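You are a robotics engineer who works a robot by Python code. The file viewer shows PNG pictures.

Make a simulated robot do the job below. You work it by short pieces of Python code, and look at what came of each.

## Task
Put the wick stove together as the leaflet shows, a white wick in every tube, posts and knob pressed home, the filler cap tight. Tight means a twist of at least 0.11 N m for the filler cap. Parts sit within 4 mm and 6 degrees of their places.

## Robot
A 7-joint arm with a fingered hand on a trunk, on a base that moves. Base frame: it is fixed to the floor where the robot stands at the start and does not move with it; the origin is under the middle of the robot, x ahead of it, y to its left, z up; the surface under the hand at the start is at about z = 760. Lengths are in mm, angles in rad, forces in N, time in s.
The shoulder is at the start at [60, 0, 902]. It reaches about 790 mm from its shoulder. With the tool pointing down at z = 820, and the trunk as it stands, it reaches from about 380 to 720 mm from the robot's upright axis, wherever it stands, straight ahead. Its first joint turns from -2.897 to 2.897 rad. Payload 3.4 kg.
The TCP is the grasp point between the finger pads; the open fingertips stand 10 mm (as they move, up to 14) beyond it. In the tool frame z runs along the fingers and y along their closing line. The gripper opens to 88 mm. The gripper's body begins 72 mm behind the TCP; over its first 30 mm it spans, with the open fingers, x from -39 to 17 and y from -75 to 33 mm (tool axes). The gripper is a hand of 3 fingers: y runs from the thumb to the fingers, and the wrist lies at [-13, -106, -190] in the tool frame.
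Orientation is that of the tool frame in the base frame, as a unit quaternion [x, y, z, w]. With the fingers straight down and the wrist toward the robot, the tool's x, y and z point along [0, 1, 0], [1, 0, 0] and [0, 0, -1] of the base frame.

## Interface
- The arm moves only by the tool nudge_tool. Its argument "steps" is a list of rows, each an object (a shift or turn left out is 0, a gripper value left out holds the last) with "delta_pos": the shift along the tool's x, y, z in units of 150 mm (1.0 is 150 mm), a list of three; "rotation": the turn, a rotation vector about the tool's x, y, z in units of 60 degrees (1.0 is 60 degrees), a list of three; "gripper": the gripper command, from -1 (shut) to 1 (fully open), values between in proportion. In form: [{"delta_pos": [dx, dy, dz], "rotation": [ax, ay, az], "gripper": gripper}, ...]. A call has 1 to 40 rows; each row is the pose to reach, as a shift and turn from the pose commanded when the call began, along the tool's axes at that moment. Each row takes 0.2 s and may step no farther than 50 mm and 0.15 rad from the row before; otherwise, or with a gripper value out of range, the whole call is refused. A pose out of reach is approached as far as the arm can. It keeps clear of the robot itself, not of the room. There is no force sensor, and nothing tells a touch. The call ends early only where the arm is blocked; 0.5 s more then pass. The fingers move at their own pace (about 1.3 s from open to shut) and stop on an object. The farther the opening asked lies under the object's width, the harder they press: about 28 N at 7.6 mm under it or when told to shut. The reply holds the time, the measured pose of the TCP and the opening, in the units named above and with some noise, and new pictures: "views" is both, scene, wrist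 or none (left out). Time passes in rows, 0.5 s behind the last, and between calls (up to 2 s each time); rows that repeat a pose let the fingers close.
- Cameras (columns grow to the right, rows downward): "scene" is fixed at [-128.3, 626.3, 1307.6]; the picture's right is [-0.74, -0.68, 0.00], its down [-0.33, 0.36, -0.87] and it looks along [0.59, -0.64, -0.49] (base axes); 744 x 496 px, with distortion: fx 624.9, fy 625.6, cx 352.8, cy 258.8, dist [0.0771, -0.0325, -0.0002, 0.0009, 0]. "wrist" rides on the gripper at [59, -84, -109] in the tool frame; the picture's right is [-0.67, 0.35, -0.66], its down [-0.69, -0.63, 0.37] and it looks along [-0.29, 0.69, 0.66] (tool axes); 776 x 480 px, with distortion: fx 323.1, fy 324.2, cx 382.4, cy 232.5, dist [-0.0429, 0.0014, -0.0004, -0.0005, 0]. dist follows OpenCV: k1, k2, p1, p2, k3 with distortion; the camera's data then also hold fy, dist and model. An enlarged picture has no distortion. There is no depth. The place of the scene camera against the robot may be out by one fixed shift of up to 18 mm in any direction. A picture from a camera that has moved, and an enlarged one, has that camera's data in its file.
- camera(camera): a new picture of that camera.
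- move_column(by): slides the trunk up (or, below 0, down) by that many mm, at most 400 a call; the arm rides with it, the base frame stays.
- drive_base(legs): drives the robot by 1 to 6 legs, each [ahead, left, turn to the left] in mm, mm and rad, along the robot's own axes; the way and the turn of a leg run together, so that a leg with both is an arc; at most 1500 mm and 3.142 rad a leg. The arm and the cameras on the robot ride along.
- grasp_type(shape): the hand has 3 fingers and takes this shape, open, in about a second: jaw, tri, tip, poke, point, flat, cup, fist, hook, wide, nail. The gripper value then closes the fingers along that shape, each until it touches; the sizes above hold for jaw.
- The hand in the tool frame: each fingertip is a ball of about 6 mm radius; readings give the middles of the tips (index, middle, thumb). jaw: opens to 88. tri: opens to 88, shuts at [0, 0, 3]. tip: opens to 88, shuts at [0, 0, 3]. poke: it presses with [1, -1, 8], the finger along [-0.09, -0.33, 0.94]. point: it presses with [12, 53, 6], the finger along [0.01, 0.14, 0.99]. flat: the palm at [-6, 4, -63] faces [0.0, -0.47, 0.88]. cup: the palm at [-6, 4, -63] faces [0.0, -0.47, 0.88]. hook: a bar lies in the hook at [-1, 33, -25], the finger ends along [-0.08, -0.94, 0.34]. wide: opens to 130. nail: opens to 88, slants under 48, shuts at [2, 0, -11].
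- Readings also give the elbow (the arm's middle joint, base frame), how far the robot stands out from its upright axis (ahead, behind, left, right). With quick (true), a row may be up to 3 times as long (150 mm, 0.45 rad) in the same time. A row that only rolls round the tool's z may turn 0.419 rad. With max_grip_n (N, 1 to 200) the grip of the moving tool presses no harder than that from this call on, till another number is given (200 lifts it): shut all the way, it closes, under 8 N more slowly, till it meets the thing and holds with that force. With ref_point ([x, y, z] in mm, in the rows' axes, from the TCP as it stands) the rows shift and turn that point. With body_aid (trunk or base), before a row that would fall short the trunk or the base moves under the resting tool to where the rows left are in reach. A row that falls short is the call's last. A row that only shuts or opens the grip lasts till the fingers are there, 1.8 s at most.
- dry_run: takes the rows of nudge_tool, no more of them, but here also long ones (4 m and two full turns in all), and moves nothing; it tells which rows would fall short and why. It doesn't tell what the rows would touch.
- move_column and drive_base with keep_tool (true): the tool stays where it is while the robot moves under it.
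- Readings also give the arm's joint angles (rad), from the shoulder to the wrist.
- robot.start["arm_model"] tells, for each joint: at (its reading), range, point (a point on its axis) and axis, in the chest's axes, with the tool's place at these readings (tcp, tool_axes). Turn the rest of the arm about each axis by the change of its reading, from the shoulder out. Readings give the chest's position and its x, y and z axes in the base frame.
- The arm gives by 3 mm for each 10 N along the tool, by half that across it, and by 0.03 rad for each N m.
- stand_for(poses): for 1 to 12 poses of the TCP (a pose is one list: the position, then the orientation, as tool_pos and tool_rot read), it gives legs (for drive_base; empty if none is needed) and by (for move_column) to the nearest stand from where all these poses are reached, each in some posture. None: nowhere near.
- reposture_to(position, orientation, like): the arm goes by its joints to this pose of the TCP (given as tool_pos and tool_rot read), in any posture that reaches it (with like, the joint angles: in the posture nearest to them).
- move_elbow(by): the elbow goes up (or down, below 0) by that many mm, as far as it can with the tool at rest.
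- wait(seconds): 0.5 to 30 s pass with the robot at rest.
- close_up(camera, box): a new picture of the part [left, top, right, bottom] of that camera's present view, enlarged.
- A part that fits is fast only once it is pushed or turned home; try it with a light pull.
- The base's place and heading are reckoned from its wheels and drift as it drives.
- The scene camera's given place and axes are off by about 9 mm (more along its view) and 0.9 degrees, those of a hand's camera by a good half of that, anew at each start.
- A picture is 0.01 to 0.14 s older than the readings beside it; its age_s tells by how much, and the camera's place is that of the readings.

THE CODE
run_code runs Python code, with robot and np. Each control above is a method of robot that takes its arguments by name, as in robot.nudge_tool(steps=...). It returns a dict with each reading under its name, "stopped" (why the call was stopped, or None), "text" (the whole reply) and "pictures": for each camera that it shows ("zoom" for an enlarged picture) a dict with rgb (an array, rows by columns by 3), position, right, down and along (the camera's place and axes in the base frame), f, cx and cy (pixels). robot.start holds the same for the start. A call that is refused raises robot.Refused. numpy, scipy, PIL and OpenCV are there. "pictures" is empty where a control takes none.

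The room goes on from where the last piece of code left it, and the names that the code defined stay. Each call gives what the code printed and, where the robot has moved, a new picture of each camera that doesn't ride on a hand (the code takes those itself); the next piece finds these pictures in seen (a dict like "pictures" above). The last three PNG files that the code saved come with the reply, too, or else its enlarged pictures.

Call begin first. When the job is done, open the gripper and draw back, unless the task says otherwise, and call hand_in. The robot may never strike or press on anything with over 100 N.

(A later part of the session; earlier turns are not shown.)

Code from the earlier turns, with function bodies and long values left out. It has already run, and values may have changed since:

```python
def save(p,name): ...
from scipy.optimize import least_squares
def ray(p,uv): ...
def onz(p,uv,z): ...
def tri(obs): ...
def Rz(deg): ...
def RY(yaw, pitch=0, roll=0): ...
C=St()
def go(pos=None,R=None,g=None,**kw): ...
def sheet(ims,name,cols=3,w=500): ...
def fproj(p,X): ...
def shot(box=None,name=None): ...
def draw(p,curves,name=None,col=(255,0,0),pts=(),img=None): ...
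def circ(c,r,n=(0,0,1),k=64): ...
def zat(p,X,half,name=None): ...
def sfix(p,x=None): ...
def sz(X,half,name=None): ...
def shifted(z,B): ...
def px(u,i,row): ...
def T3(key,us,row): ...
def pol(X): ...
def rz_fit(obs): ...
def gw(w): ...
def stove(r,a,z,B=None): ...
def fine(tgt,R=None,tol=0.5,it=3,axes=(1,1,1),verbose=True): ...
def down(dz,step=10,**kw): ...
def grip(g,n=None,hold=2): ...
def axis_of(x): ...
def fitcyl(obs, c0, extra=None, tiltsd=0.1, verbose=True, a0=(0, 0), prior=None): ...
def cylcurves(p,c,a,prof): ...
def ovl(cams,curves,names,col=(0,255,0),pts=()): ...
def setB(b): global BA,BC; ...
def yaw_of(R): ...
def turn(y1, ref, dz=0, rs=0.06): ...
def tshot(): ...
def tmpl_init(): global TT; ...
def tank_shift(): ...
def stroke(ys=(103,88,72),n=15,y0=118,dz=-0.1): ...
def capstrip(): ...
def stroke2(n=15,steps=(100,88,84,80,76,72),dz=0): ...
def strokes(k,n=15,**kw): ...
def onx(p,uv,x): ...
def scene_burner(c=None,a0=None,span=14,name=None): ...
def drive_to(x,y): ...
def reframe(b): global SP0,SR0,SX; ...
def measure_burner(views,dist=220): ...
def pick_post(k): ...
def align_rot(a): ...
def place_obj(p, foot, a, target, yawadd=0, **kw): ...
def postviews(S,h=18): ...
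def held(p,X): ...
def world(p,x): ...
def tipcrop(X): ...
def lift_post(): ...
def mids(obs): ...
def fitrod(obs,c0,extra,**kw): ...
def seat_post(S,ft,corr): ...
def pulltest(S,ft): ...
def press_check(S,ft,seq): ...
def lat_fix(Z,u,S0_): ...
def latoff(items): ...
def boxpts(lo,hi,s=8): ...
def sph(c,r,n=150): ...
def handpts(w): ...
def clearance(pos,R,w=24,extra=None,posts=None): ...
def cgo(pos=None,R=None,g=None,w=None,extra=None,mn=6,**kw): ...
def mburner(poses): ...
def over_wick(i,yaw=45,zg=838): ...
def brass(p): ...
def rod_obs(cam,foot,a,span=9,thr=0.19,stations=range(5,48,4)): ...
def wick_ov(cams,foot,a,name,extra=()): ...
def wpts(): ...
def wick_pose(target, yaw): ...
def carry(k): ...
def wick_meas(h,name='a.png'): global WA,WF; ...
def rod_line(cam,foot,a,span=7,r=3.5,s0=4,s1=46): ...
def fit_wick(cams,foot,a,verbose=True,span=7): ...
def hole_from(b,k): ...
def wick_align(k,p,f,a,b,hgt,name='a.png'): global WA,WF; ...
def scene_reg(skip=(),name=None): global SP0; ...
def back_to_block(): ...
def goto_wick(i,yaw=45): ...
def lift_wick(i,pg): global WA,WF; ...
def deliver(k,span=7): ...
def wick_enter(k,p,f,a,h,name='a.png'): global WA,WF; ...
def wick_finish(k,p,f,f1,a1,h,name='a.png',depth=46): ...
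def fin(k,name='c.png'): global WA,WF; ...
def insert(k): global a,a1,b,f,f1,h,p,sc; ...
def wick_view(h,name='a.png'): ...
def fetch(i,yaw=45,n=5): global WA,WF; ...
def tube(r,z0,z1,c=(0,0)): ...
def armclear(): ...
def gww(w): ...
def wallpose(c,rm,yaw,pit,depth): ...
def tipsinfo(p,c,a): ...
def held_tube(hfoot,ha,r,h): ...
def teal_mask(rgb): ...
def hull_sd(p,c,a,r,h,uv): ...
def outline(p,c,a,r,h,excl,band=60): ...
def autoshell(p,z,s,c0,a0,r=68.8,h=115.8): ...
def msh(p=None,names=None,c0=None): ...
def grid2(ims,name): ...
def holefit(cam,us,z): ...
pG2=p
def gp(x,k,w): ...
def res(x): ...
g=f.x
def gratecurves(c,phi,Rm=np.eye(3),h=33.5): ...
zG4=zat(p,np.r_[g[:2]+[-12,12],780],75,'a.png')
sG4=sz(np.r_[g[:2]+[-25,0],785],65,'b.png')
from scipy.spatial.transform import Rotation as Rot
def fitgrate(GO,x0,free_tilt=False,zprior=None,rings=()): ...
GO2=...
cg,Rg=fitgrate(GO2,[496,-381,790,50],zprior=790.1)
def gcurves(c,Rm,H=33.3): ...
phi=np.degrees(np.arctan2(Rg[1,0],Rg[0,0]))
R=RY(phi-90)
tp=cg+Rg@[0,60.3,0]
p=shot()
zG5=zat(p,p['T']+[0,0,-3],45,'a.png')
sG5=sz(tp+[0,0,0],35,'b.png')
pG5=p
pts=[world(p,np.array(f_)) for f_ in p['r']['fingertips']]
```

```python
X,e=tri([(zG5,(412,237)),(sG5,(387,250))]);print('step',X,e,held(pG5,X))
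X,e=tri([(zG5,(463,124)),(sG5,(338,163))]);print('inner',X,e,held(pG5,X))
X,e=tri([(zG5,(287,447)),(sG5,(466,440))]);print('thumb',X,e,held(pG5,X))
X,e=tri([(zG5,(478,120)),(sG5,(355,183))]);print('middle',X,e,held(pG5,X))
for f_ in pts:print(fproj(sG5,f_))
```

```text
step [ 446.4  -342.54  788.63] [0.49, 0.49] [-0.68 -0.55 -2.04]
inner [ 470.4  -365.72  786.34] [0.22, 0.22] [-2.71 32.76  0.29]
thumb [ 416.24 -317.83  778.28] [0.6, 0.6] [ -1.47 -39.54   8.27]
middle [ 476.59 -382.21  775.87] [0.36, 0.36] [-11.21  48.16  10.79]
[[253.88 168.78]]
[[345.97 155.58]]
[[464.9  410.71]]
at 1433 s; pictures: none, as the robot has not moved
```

```python
down(-1,verbose=False)
grip(-1,16,3)
p=shot();print(p['T']-C.pos);X=np.r_[cg[:2]+[-18,15],780];z0=zat(p,X,85)
down(-15,step=3)
ims=[z0['rgb']]
for i in range(3):
    p=shot();z=zat(p,X+[0,0,15],85);ims.append(z['rgb']);print(p['T']-C.pos,p['r']['fingertips'],p['r']['t'])
    if i<2:robot.wait(seconds=2)
sheet(ims,'a.png',2,640);s=sz(p['T']+[10,-25,-5],70,'b.png')
```

```text
grip w 22.8 [[8.1, 14.3, 3.3], [-8.1, 10.1, 1.8], [0.0, -20.2, 2.1]]
[ 0.42 -0.45  0.09]
t 1438.1 pos [ 446.5 -342.   802. ] err [-0.52 -0.37 -0.4 ] rerr [ 0.05 -0.1  -0.17] w 1.5 q [ 0.35  0.96 -0.33  1.26  0.37  0.33 -0.07] elb [ 146. -105. 1141.] chest 1016.7
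[-0.42 -1.16  0.43] [[8.4, 3.9, 3.2], [-7.3, -4.0, 0.6], [0.6, -7.8, 0.7]] 1438.6
[-0.45 -1.15  0.42] [[8.4, 3.9, 3.2], [-7.3, -4.0, 0.6], [0.6, -7.8, 0.7]] 1441.1
[-0.45 -1.15  0.43] [[8.4, 3.9, 3.2], [-7.3, -4.0, 0.6], [0.6, -7.8, 0.7]] 1443.7
at 1444 s; pictures: scene, a.png, b.png
```

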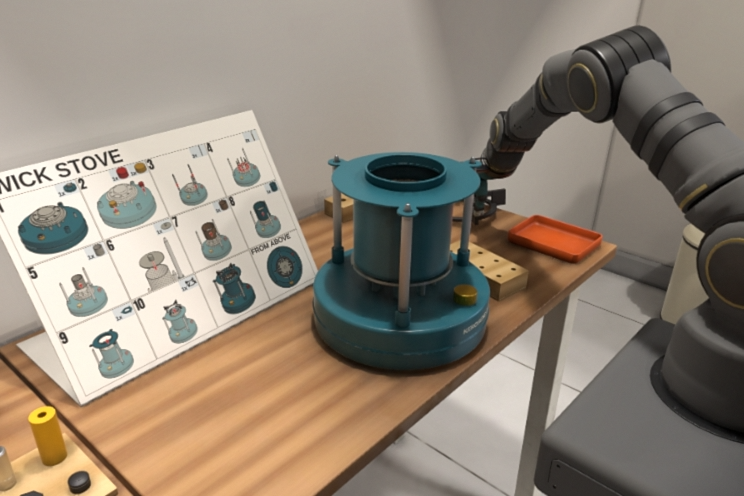

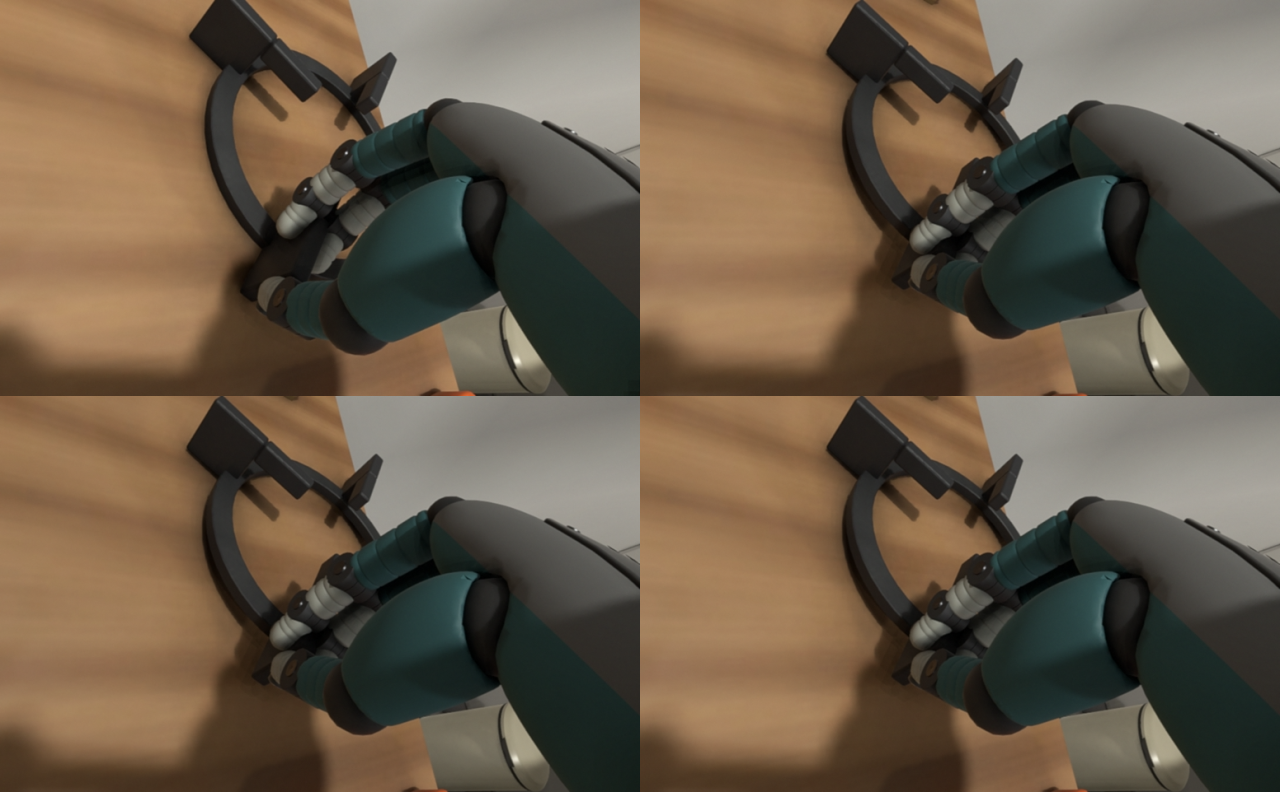

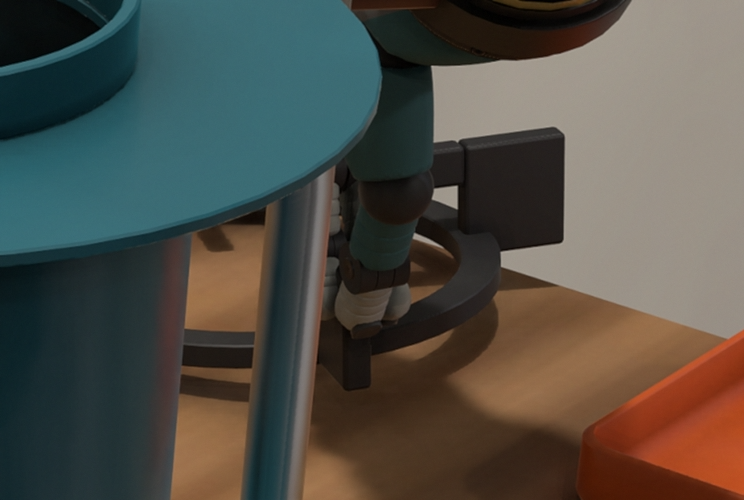

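```python
down(15,step=3)
print('block corner',onz(pG2,(50,430),790),onz(pG2,(40,478),790),'tray',onz(pG2,(284,430),775),onz(pG2,(300,413),775),onz(pG2,(412,378),775),'edge',onz(pG2,(335,55),758),onz(pG2,(430,385),758))
seen_=set()
def walk(o,d=0):
    if isinstance(o,dict):
        if 'fingertips' in o and isinstance(o['fingertips'],list):
            f_=o['fingertips']
            if abs(f_[0][1]-f_[1][1])>10 or abs(f_[0][2]-f_[1][2])>8: seen_.add((o.get('t'),str(f_),o.get('width')))
        elif d<3:
            for k,v in list(o.items()):
                if isinstance(v,(dict,list,tuple)):walk(v,d+1)
    elif isinstance(o,(list,tuple)) and d<3 and len(o)<50:
        for v in o:
            if isinstance(v,(dict,list,tuple)):walk(v,d+1)
for k,v in list(globals().items()):
    if not k.startswith('__') and isinstance(v,(dict,list,tuple)):walk(v)
print(sorted(seen_)[:12])
p=shot(name='a.png');print(p['r']['fingertips'],p['T']-C.pos)
```

```text
t 1445.3 pos [ 448.3 -341.2  787.9] err [1.28 0.43 0.5 ] rerr [ 0.    0.   -0.27] w 0.0 q [ 0.35  0.99 -0.32  1.26  0.38  0.3  -0.06] elb [ 148. -110. 1134.] chest 1016.7
block corner [ 408.94 -242.5   790.  ] [ 393.75 -239.76  790.  ] tray [ 376.59 -339.16  775.  ] [ 382.08 -350.4   775.  ] [ 376.03 -448.99  775.  ] edge [ 735.66 -468.28  758.  ] [ 361.   -486.25  758.  ]
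[(118.6, '[[2.3, -0.4, 2.6], [-8.6, -3.6, -38.6], [5.4, -3.1, -35.0]]', 0.0)]
[[7.1, -0.3, 2.8], [-7.4, -6.2, 0.1], [1.8, -5.3, 1.5]] [ 1.32 -0.57  1.36]
at 1446 s; pictures: scene, a.png
```

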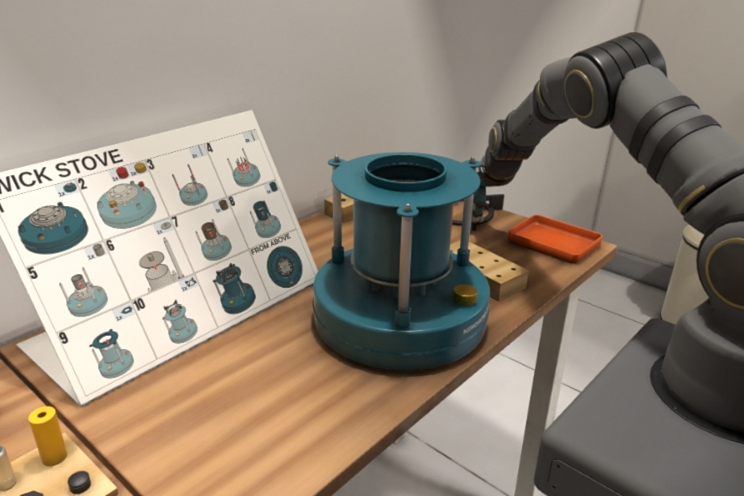

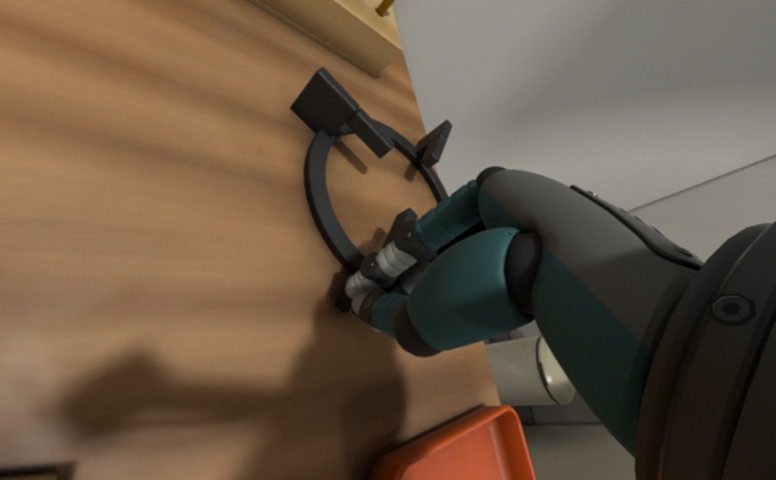

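```python
go(C.pos+[-14,14,0.5],step=4,verbose=False)
p=shot();save(p,'b.png');print(p['r']['fingertips'])
go(C.pos+[0,18,0],step=4,verbose=False)
p=shot(name='a.png');print(p['r']['fingertips'],p['T']-C.pos);s=sz(p['T']+[20,-35,-5],70,'c.png')
```

```text
[[7.1, -0.3, 2.8], [-7.4, -6.2, 0.1], [1.1, -4.8, 0.1]]
[[7.8, 0.8, 3.6], [-7.7, -6.4, -0.5], [0.8, -3.9, 0.1]] [ 0.26 -1.69  1.73]
at 1450 s; pictures: scene, b.png, a.png, c.png
```

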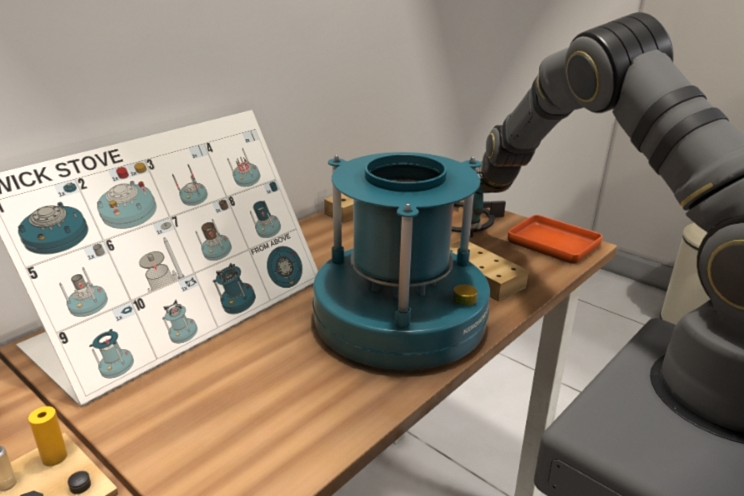

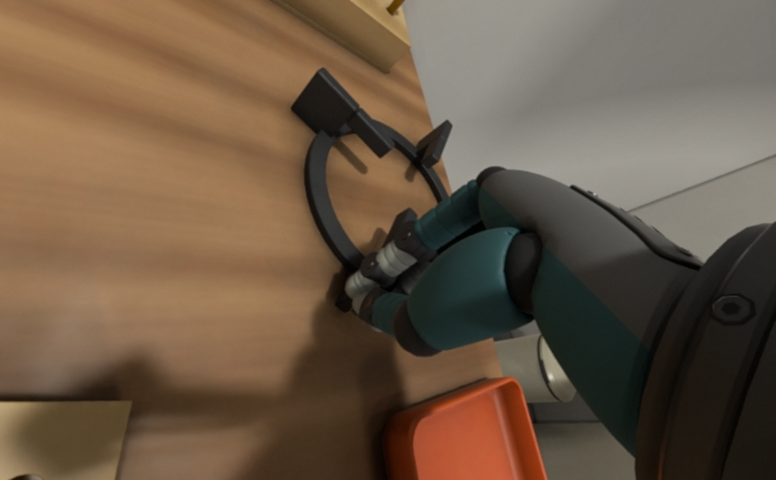

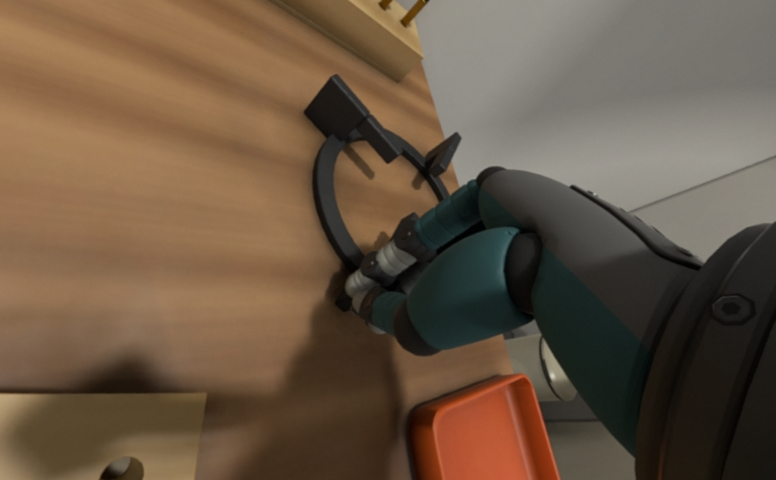

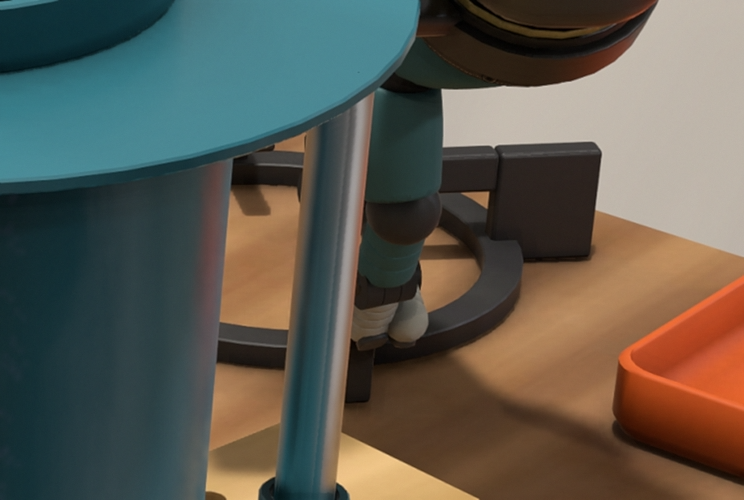

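```python
down(0.5,verbose=False)
r=robot.grasp_type(shape='poke');C.last=r;print(r['fingertips'],r['stopped'])
robot.wait(seconds=0.5)
p=shot(name='a.png');print(p['r']['fingertips'],p['T']-C.pos);s=sz(p['T']+[20,-35,-5],70,'c.png')
```

```text
[[1.9, 1.7, 3.6], [-7.8, -3.0, -37.1], [10.6, 3.0, -30.8]] None
[[2.0, -2.9, 1.7], [-7.4, -2.7, -39.5], [5.4, -3.4, -34.4]] [ 0.05 -1.3   0.43]
at 1453 s; pictures: scene, a.png, c.png
```

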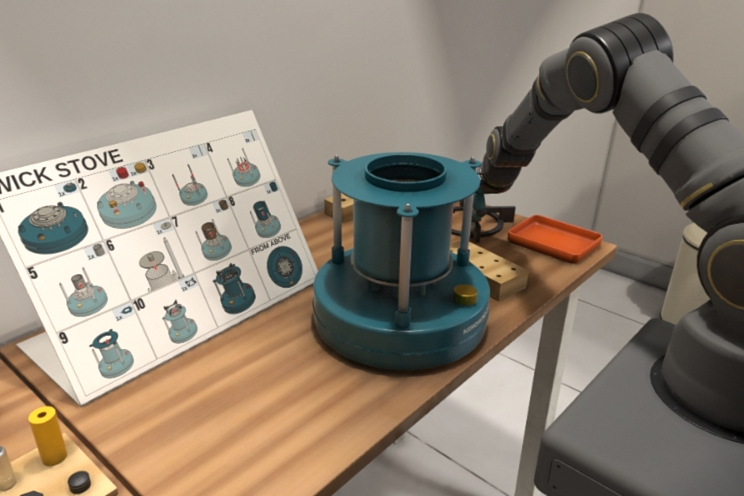

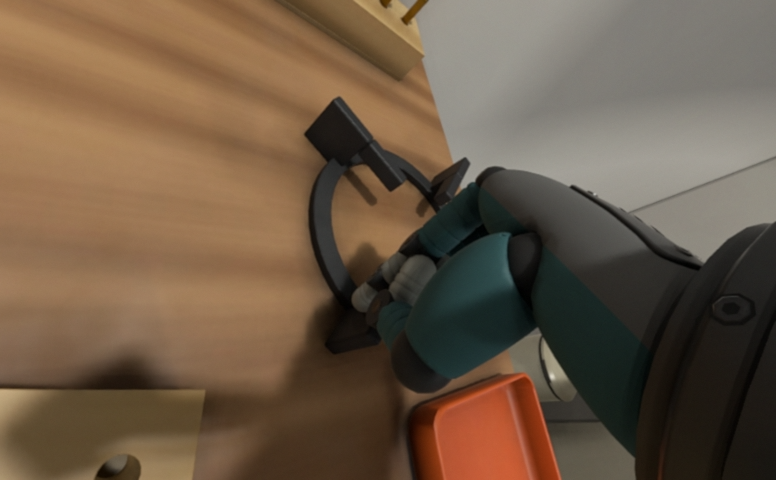

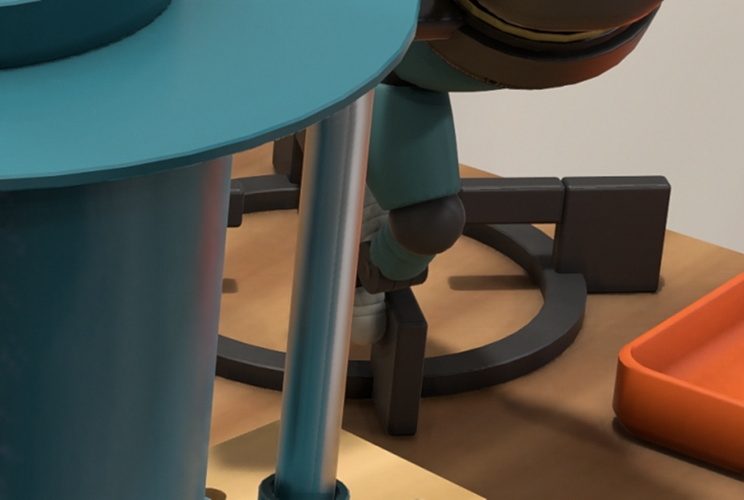

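```python
go(C.pos+C.R@[4,0,0],step=3,verbose=False)
down(-45,step=8,verbose=False)
r=robot.grasp_type(shape='tip');C.last=r;print(r['fingertips'])
for w in (76,58):grip(gw(w),None,2)
cgo([440,-340,835],RY(-45),gw(76))
p=shot(name='c.png');pG6=p;zG6=zat(p,[470,-362,780],80,'a.png');sG6=sz([455,-372,785],70,'b.png')
```

```text
[[1.1, 46.6, 3.2], [-7.4, -2.7, -39.5], [0.2, -46.6, 2.2]]
grip w 75.2 [[0.1, 44.5, 3.0], [-7.4, -2.7, -39.5], [-0.2, -44.9, 1.9]]
grip w 56.9 [[-0.3, 33.8, 4.1], [-6.1, -3.5, -38.7], [0.1, -35.3, 3.0]]
t 1460.4 pos [ 439.7 -341.   833.9] err [-0.3 -1.  -1.1] rerr [ 0.15 -0.06  0.03] w 76.0 q [ 0.27  0.88 -0.44  1.32  0.36  0.38  0.04] elb [ 143.  -90. 1158.] chest 1016.7
at 1461 s; pictures: scene, c.png, a.png, b.png
```

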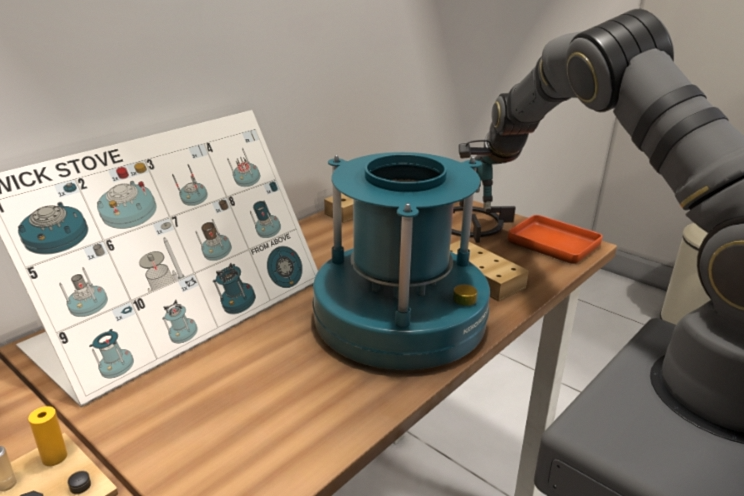

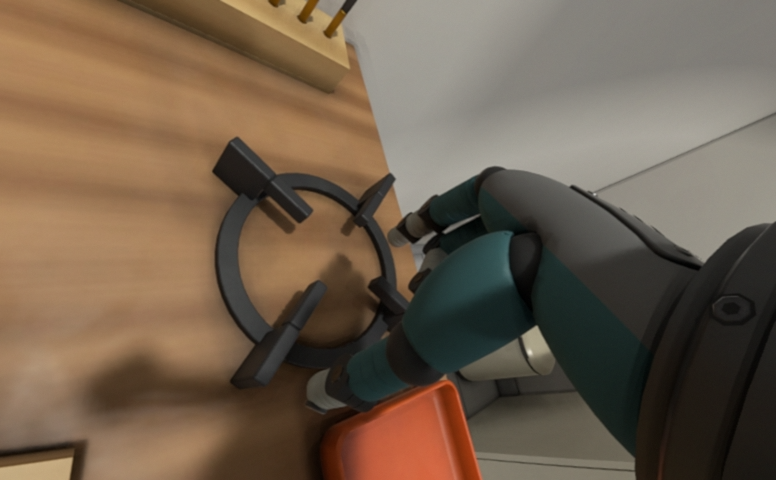

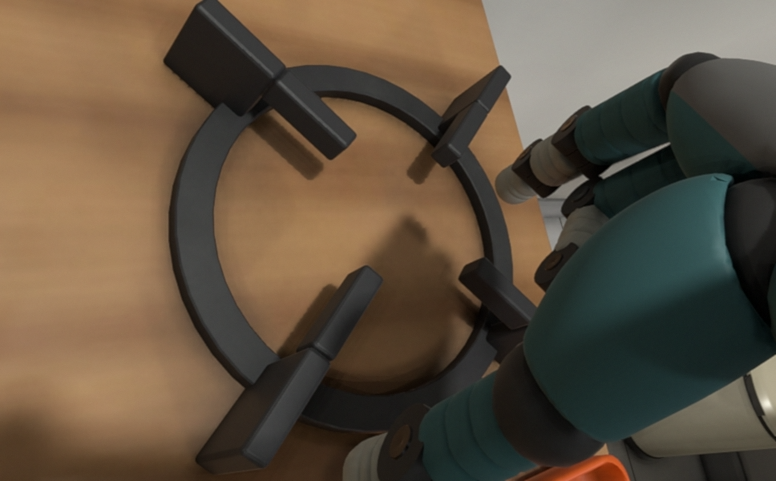

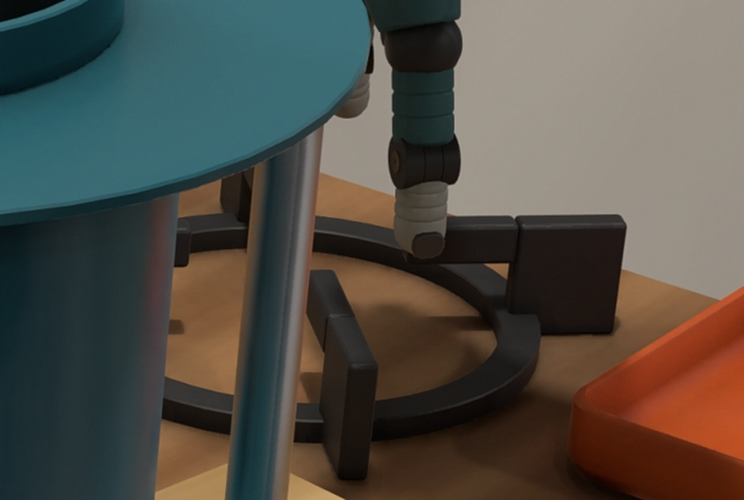

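```python
GO3=[(zG6,0,'s',(283,70)),(zG6,0,'i',(352,133)),(zG6,3,'o',(505,70)),(zG6,3,'s',(483,106)),(zG6,3,'i',(453,149)),(zG6,2,'i',(484,261)),(zG6,1,'i',(373,271)),(zG6,1,'s',(322,352)),(zG6,1,'o',(254,461)),
(sG6,2,'s',(517,218)),(sG6,2,'o',(623,217)),(sG6,1,'o',(363,364)),(sG6,1,'s',(341,316)),(sG6,1,'i',(322,271))]
cg,Rg=fitgrate(GO3,[475,-370,790,45],zprior=790.1)
ovl([zG6],gcurves(cg,Rg),['c.png'])
phi=np.degrees(np.arctan2(Rg[1,0],Rg[0,0]));R=RY(phi-90);tp=cg+Rg@[0,60.3,0];tp[2]=788.3
cgo(tp+[0,0,24],R);p=fine(tp+[0,0,20]);armclear()
down(p['T'][2]-tp[2],step=5,verbose=False)
grip(gw(66),None,2)
p=shot();print(p['T']-tp,p['T']-C.pos)
zG5=zat(p,p['T']+[0,0,-3],45,'a.png');sG5=sz(tp+[0,0,0],35,'b.png');pG5=p
```

```text
grate top centre [ 478.47 -367.52  789.92] phi 44.57 tilt [-0. -0.] rms 0.65 max 2.20
t 1461.7 pos [ 433.5 -327.2  812.8] err [-2.65 -2.63  0.5 ] rerr [-0.06 -0.15 -0.16] w 76.1 q [ 0.23  0.89 -0.44  1.39  0.37  0.3   0.07] elb [ 148.  -80. 1156.] chest 1016.7
fine 3 T [ 437.28 -324.48  808.96] e [-1.13 -0.09 -0.66] off [ 0.23 -2.04  0.7 ] tilt [-0.02 -0.18 -0.15]
arm axis to posts [282, 247, 105]
grip w 64.6 [[-0.1, 38.7, 3.0], [-8.2, -3.1, -40.0], [0.1, -38.9, 2.1]]
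[ 0.6   0.62 -1.49] [-0.3  -1.51 -0.79]
at 1468 s; pictures: scene, c.png, a.png, b.png
```

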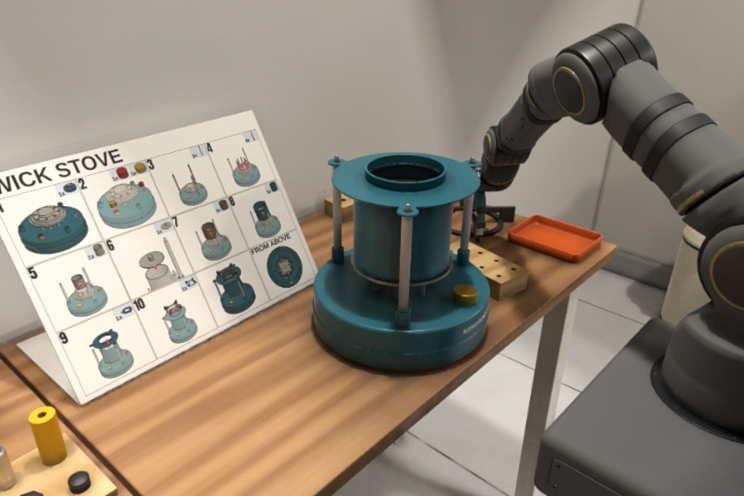

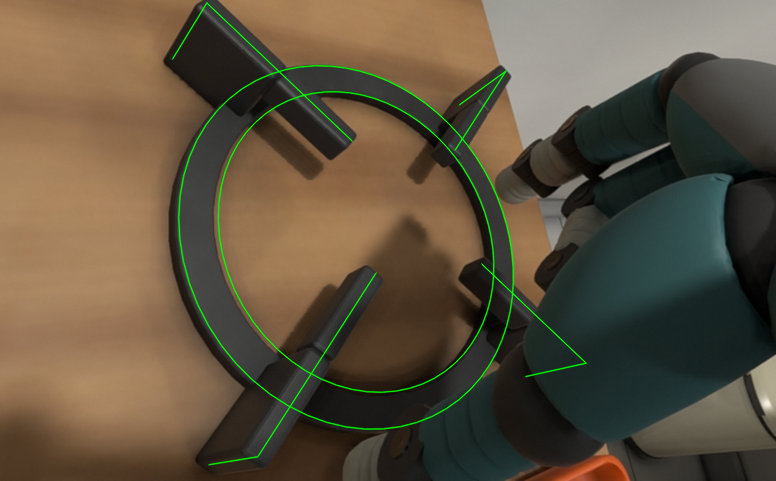

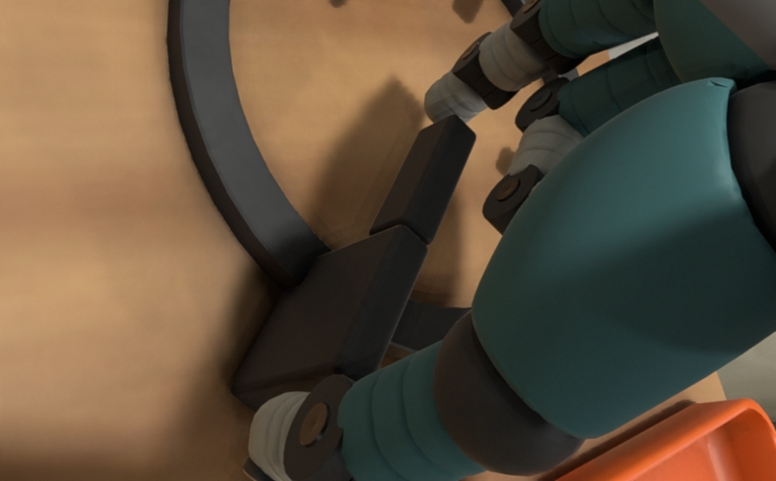

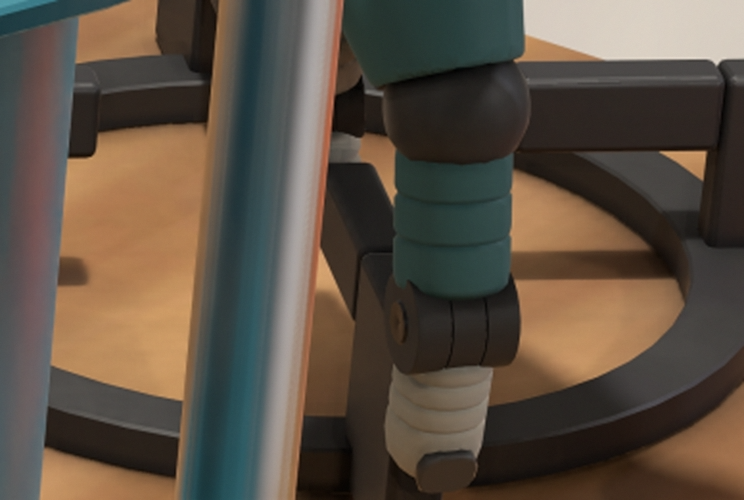

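```python
for zt_ in (790,792,794):
    print(zt_,[held(pG5,onz(zG5,u,zt_)).round(1) for u in [(465,122),(415,235),(355,372)]])
# scene: same points relative to the fingertips, assuming common offset
th=world(pG5,np.array(pG5['r']['fingertips'][2]));ix=world(pG5,np.array(pG5['r']['fingertips'][0]))
print('proj thumb',fproj(sG5,th),'index',fproj(sG5,ix))
for zt_ in (790,792,794):
    print(zt_,[fproj(sG5,onz(zG5,u,zt_))[0].round(0) for u in [(465,122),(415,235),(355,372)]])
s2_=sz(ix,14,'a.png');s3_=sz(cg+Rg@[0,61,0],14,'b.png')
draw(zG5,[],'c.png',(0,255,0),[th,ix])
```

```text
790 [array([-1.1, 30.2, -3.1]), array([-1.2, -0.3, -3.2]), array([ -1.5, -28.1,  -3.3])]
792 [array([ 0.1, 28.1, -5.1]), array([-0.1, -1.8, -5.2]), array([ -0.3, -29.1,  -5.3])]
794 [array([ 1.2, 26. , -7.1]), array([ 1. , -3.4, -7.2]), array([  0.8, -30.1,  -7.3])]
proj thumb [[428.34 408.43]] index [[318.85 167.75]]
790 [array([341., 154.]), array([385., 248.]), array([428., 337.])]
792 [array([338., 148.]), array([381., 240.]), array([422., 327.])]
794 [array([334., 141.]), array([376., 231.]), array([417., 317.])]
at 1468 s; pictures: a.png, b.png, c.png
```

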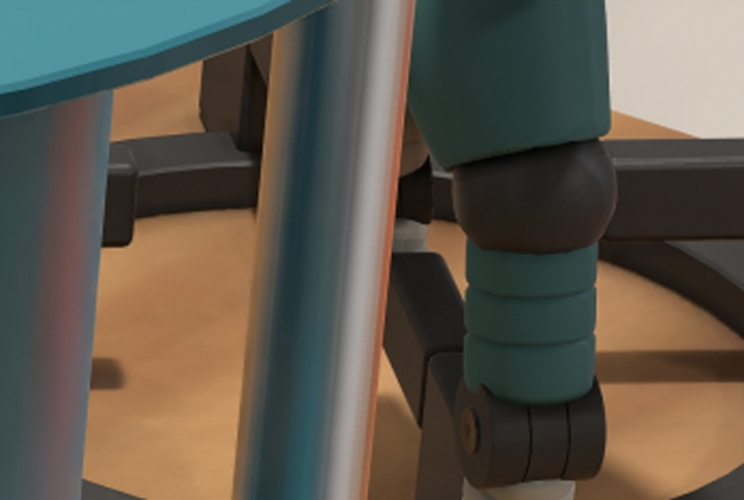

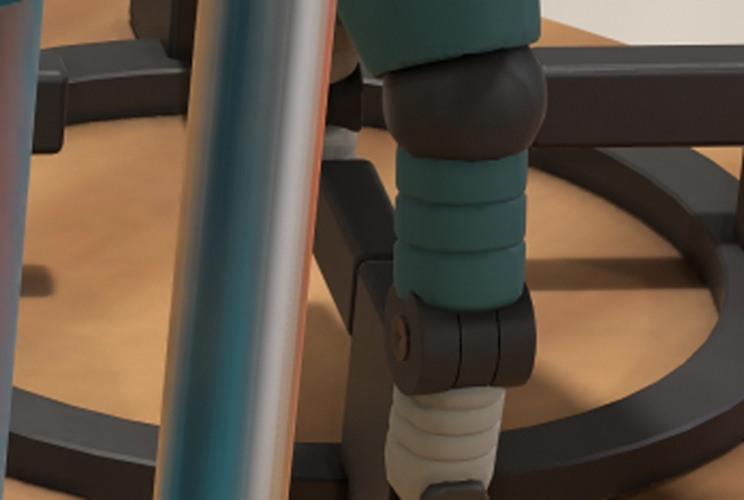

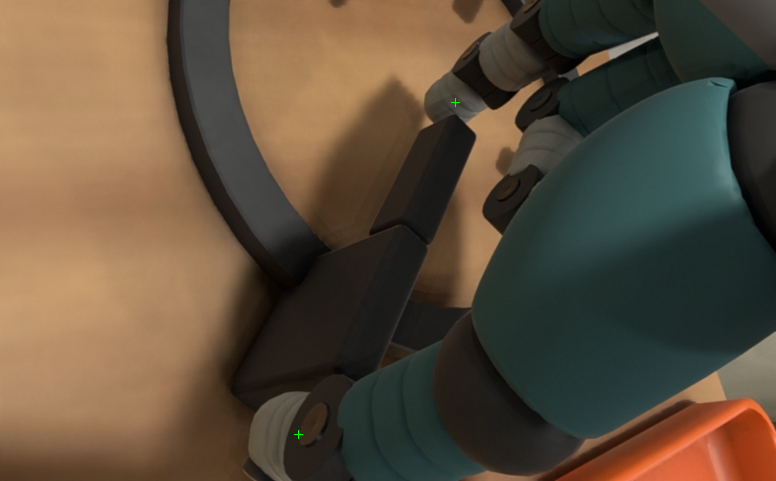

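```python
grip(gw(49),14,3)
p=shot();print(p['T']-C.pos);X=np.r_[cg[:2]+[-18,15],780];z0=zat(p,X,85)
if p['r']['width']>53:
    down(-15,step=3)
    ims=[z0['rgb']]
    for i in range(3):
        p=shot();z=zat(p,X+[0,0,15],85);ims.append(z['rgb']);print(p['T']-C.pos,p['r']['fingertips'],p['r']['t'])
        if i<2:robot.wait(seconds=2)
    sheet(ims,'a.png',2,640)
else: save(z0,'a.png')
s=sz(p['T']+[10,-25,-5],70,'b.png')
```

```text
grip w 55.3 [[-0.4, 31.8, 3.4], [-7.5, -2.8, -47.0], [0.1, -35.2, 2.7]]
[-0.45 -1.13 -0.77]
t 1471.9 pos [ 437.9 -323.7  800.5] err [ 0.85 -1.26 -2.1 ] rerr [ 0.17  0.19 -0.01] w 54.7 q [ 0.22  0.92 -0.44  1.38  0.37  0.3   0.09] elb [ 150.  -82. 1151.] chest 1016.7
[ 1.12 -1.29 -1.15] [[-0.4, 31.8, 3.4], [-7.4, -2.1, -49.1], [-0.2, -35.5, 2.6]] 1472.4
[ 1.12 -1.25 -1.24] [[-0.4, 31.8, 3.4], [-7.4, -2.1, -49.1], [-0.2, -35.5, 2.6]] 1474.9
[ 1.01 -1.47 -1.22] [[1.1, 31.0, 5.1], [-7.4, -2.1, -49.1], [-0.8, -34.0, 2.4]] 1477.4
at 1477 s; pictures: scene, a.png, b.png
```

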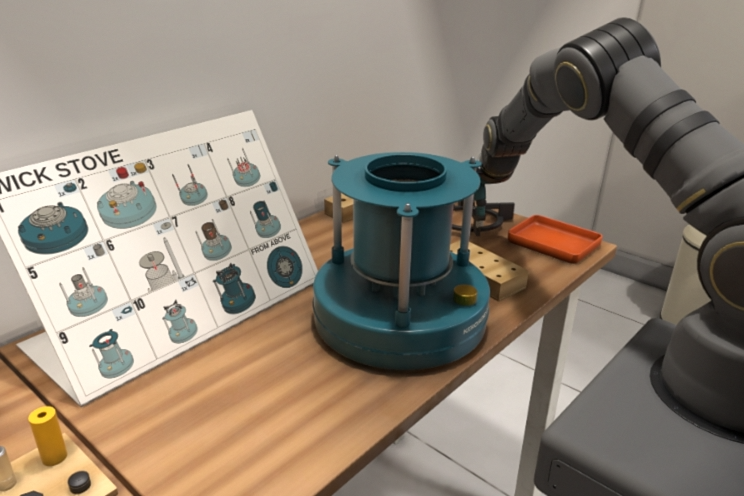

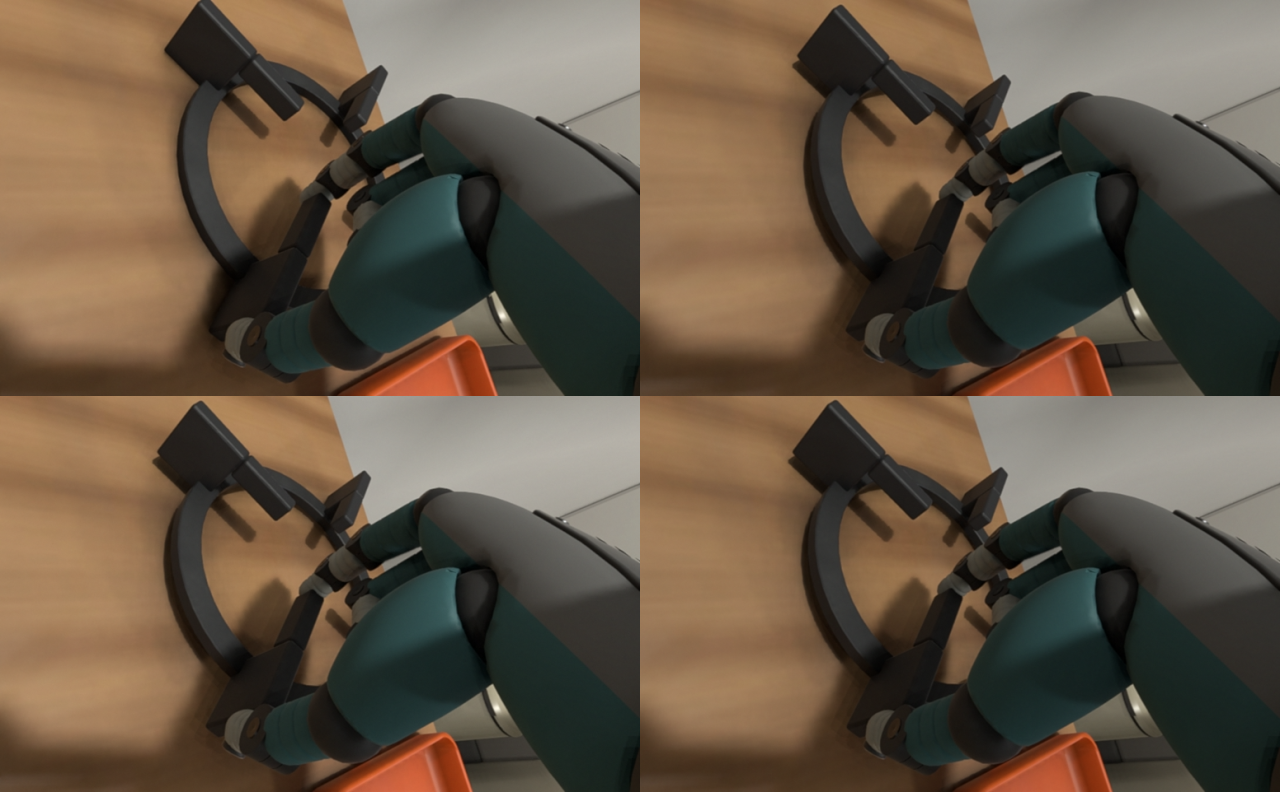

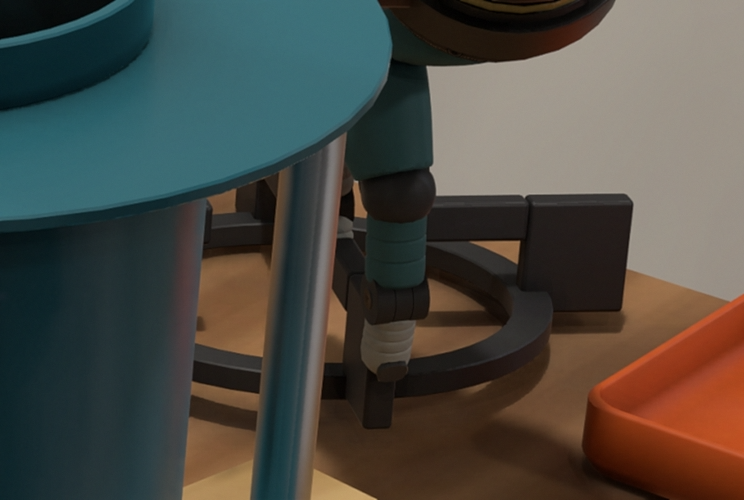

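```python
down(-20,step=3)
ims=[]
for i in range(4):
    p=shot();z=zat(p,X+[0,0,30],85);ims.append(z['rgb']);print(p['T']-C.pos,p['r']['fingertips'],p['r']['t'])
    if i<3:robot.wait(seconds=1.5)
sheet(ims,'a.png',2,640);s=sz(p['T']+[20,-35,-10],75,'b.png');zH=z;sH=s;pH=p;save(z,'c.png')
```

```text
t 1479.5 pos [ 436.3 -322.8  821.6] err [-0.75 -0.36 -1.  ] rerr [ 0.17  0.19 -0.01] w 56.2 q [ 0.21  0.87 -0.46  1.39  0.36  0.33  0.09] elb [ 143.  -80. 1161.] chest 1016.7
[-0.78 -1.25 -0.84] [[1.1, 31.0, 5.1], [-7.4, -2.1, -49.1], [0.4, -35.4, 2.5]] 1480.0
[-0.79 -1.2  -0.95] [[1.1, 31.0, 5.1], [-7.4, -2.1, -49.1], [0.4, -35.4, 2.5]] 1482.0
[-0.79 -1.25 -0.89] [[1.1, 31.0, 5.1], [-7.4, -2.1, -49.1], [0.4, -35.4, 2.5]] 1484.0
[-0.74 -1.2  -0.9 ] [[1.1, 31.0, 5.1], [-7.4, -2.1, -49.1], [0.5, -35.1, 3.2]] 1486.0
at 1486 s; pictures: scene, a.png, b.png, c.png
```

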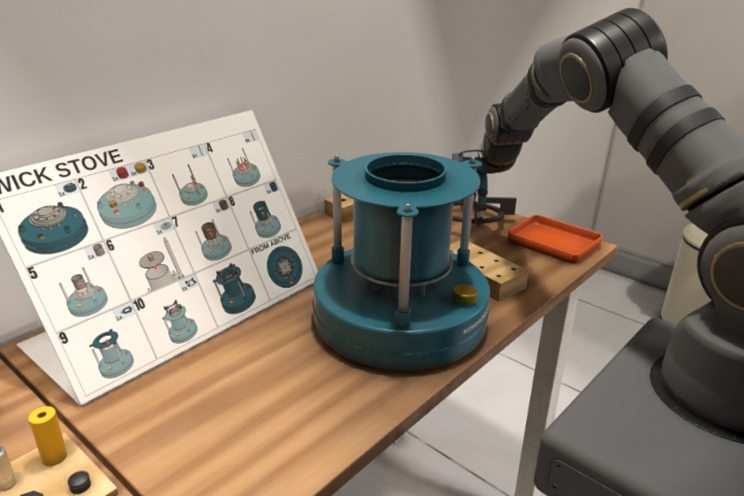

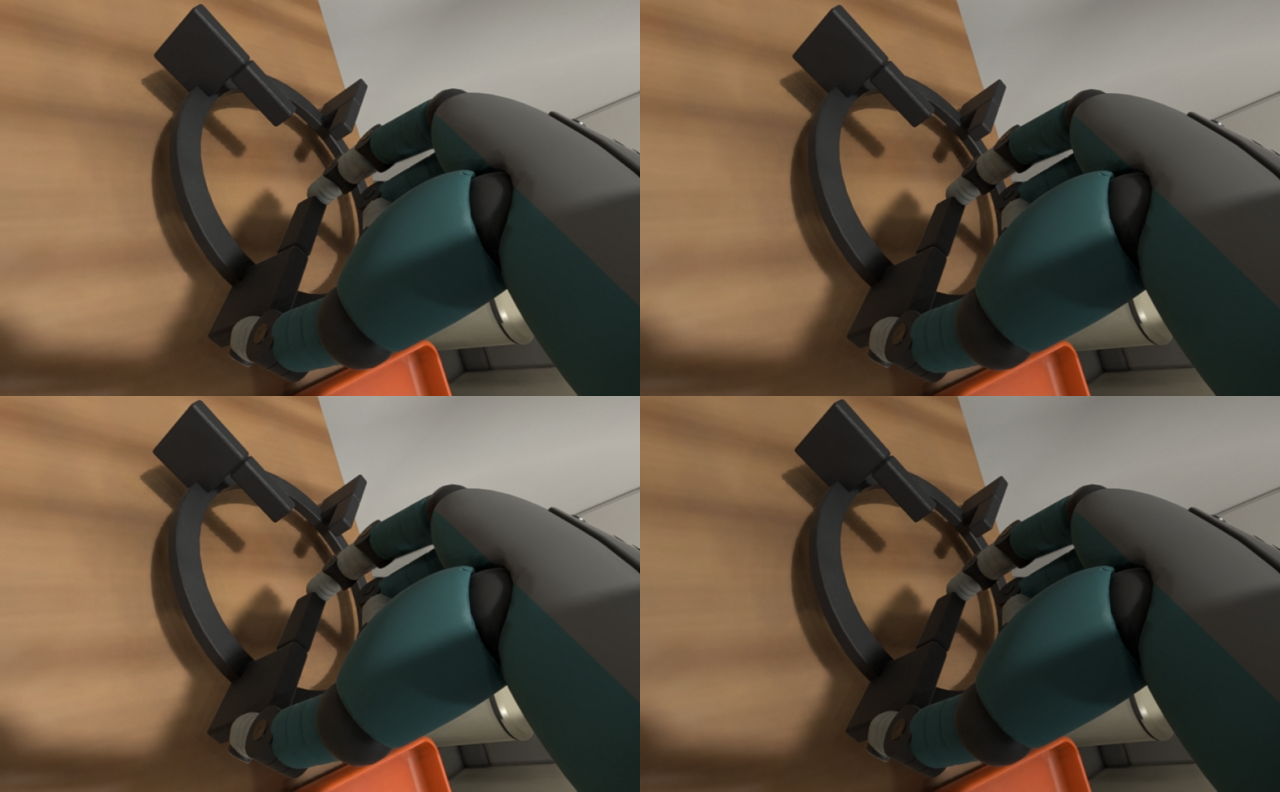

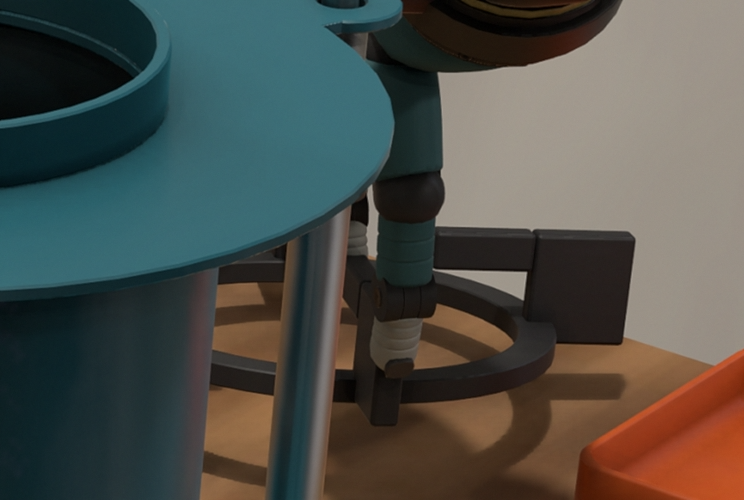

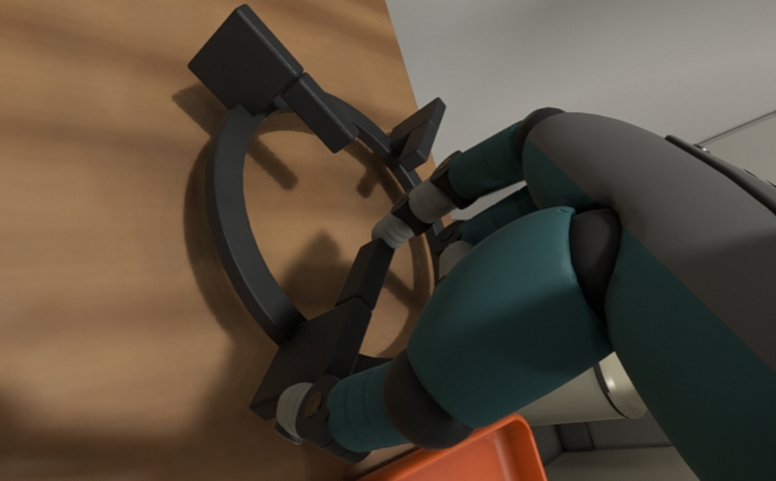

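```python
GO4=[(zH,0,'o',(245,7)),(zH,0,'s',(303,75)),(zH,0,'i',(356,133)),(zH,3,'o',(442,101)),(zH,3,'i',(414,164)),(zH,1,'s',(364,303)),(zH,1,'i',(386,243)),
(sH,2,'s',(534,233)),(sH,2,'o',(632,235))]
rings=[(zH,27.5,67.9,[(213,190),(222,135),(222,260),(255,320)]),(zH,27.5,56.7,[(243,185),(255,130),(252,235),(290,300)])]
cH,RH=fitgrate(GO4,[478,-367,815,45],free_tilt=True,rings=rings)
for f_ in (0,2):
    X_=world(pH,np.array(pH['r']['fingertips'][f_]));print(RH.T@(X_-cH))
print('far fin bottom',cH+RH@[0,-89,-34])
ovl([zH,sH],gcurves(cH,RH),['a.png','b.png'])
z=zat(pH,world(pH,np.array([0,30,0.])),18,'c.png')
```

```text
grate top centre [ 478.33 -367.85  811.49] phi 43.78 tilt [ 3.37 -7.48] rms 1.16 max 3.72
[ 1.92 30.43  0.82]
[ 0.3  96.2  -5.87]
far fin bottom [ 537.56 -426.9   765.87]
at 1486 s; pictures: a.png, b.png, c.png
```

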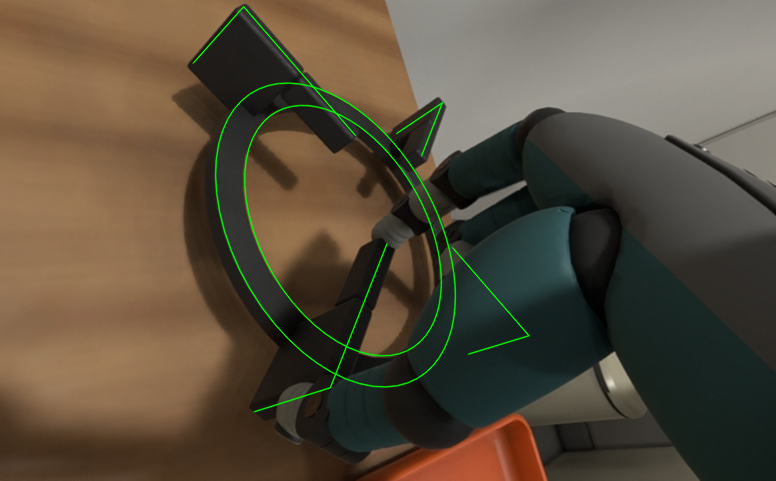

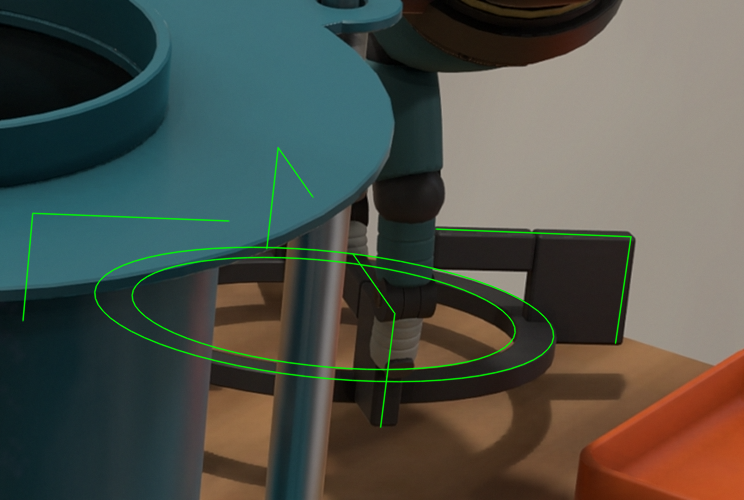

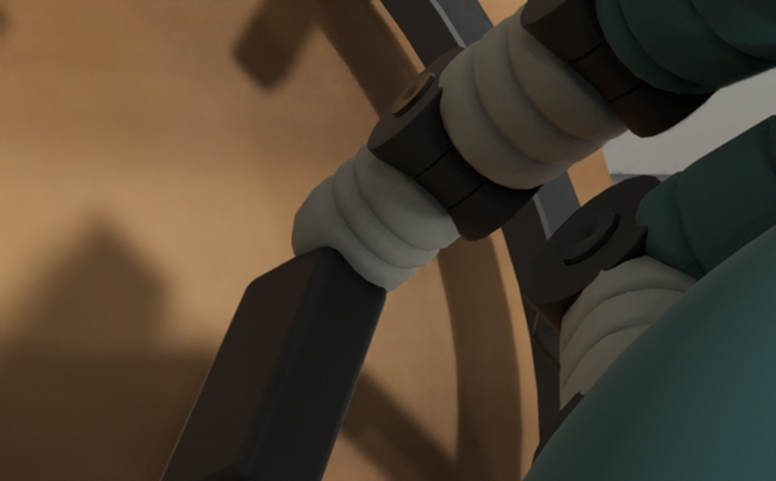

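```python
down(33,step=4)
grip(gw(72),None,2)
p=shot();print(p['T'])
zG7=zat(p,np.r_[cg[:2]+[-18,15],780],85,'a.png');sG7=sz([455,-372,785],70,'b.png');pG7=p
draw(zG7,gcurves(cg,Rg),'c.png',(0,255,0))
```

```text
t 1488.2 pos [ 437.3 -322.1  790.7] err [0.25 0.34 1.1 ] rerr [-0.61 -0.62  0.1 ] w 54.2 q [ 0.22  0.94 -0.43  1.39  0.37  0.25  0.09] elb [ 153.  -82. 1144.] chest 1016.7
grip w 72.0 [[-0.6, 42.7, 3.0], [-8.1, -2.8, -40.8], [0.3, -42.7, 2.8]]
[ 437.15 -323.9   789.89]
at 1490 s; pictures: scene, a.png, b.png, c.png
```

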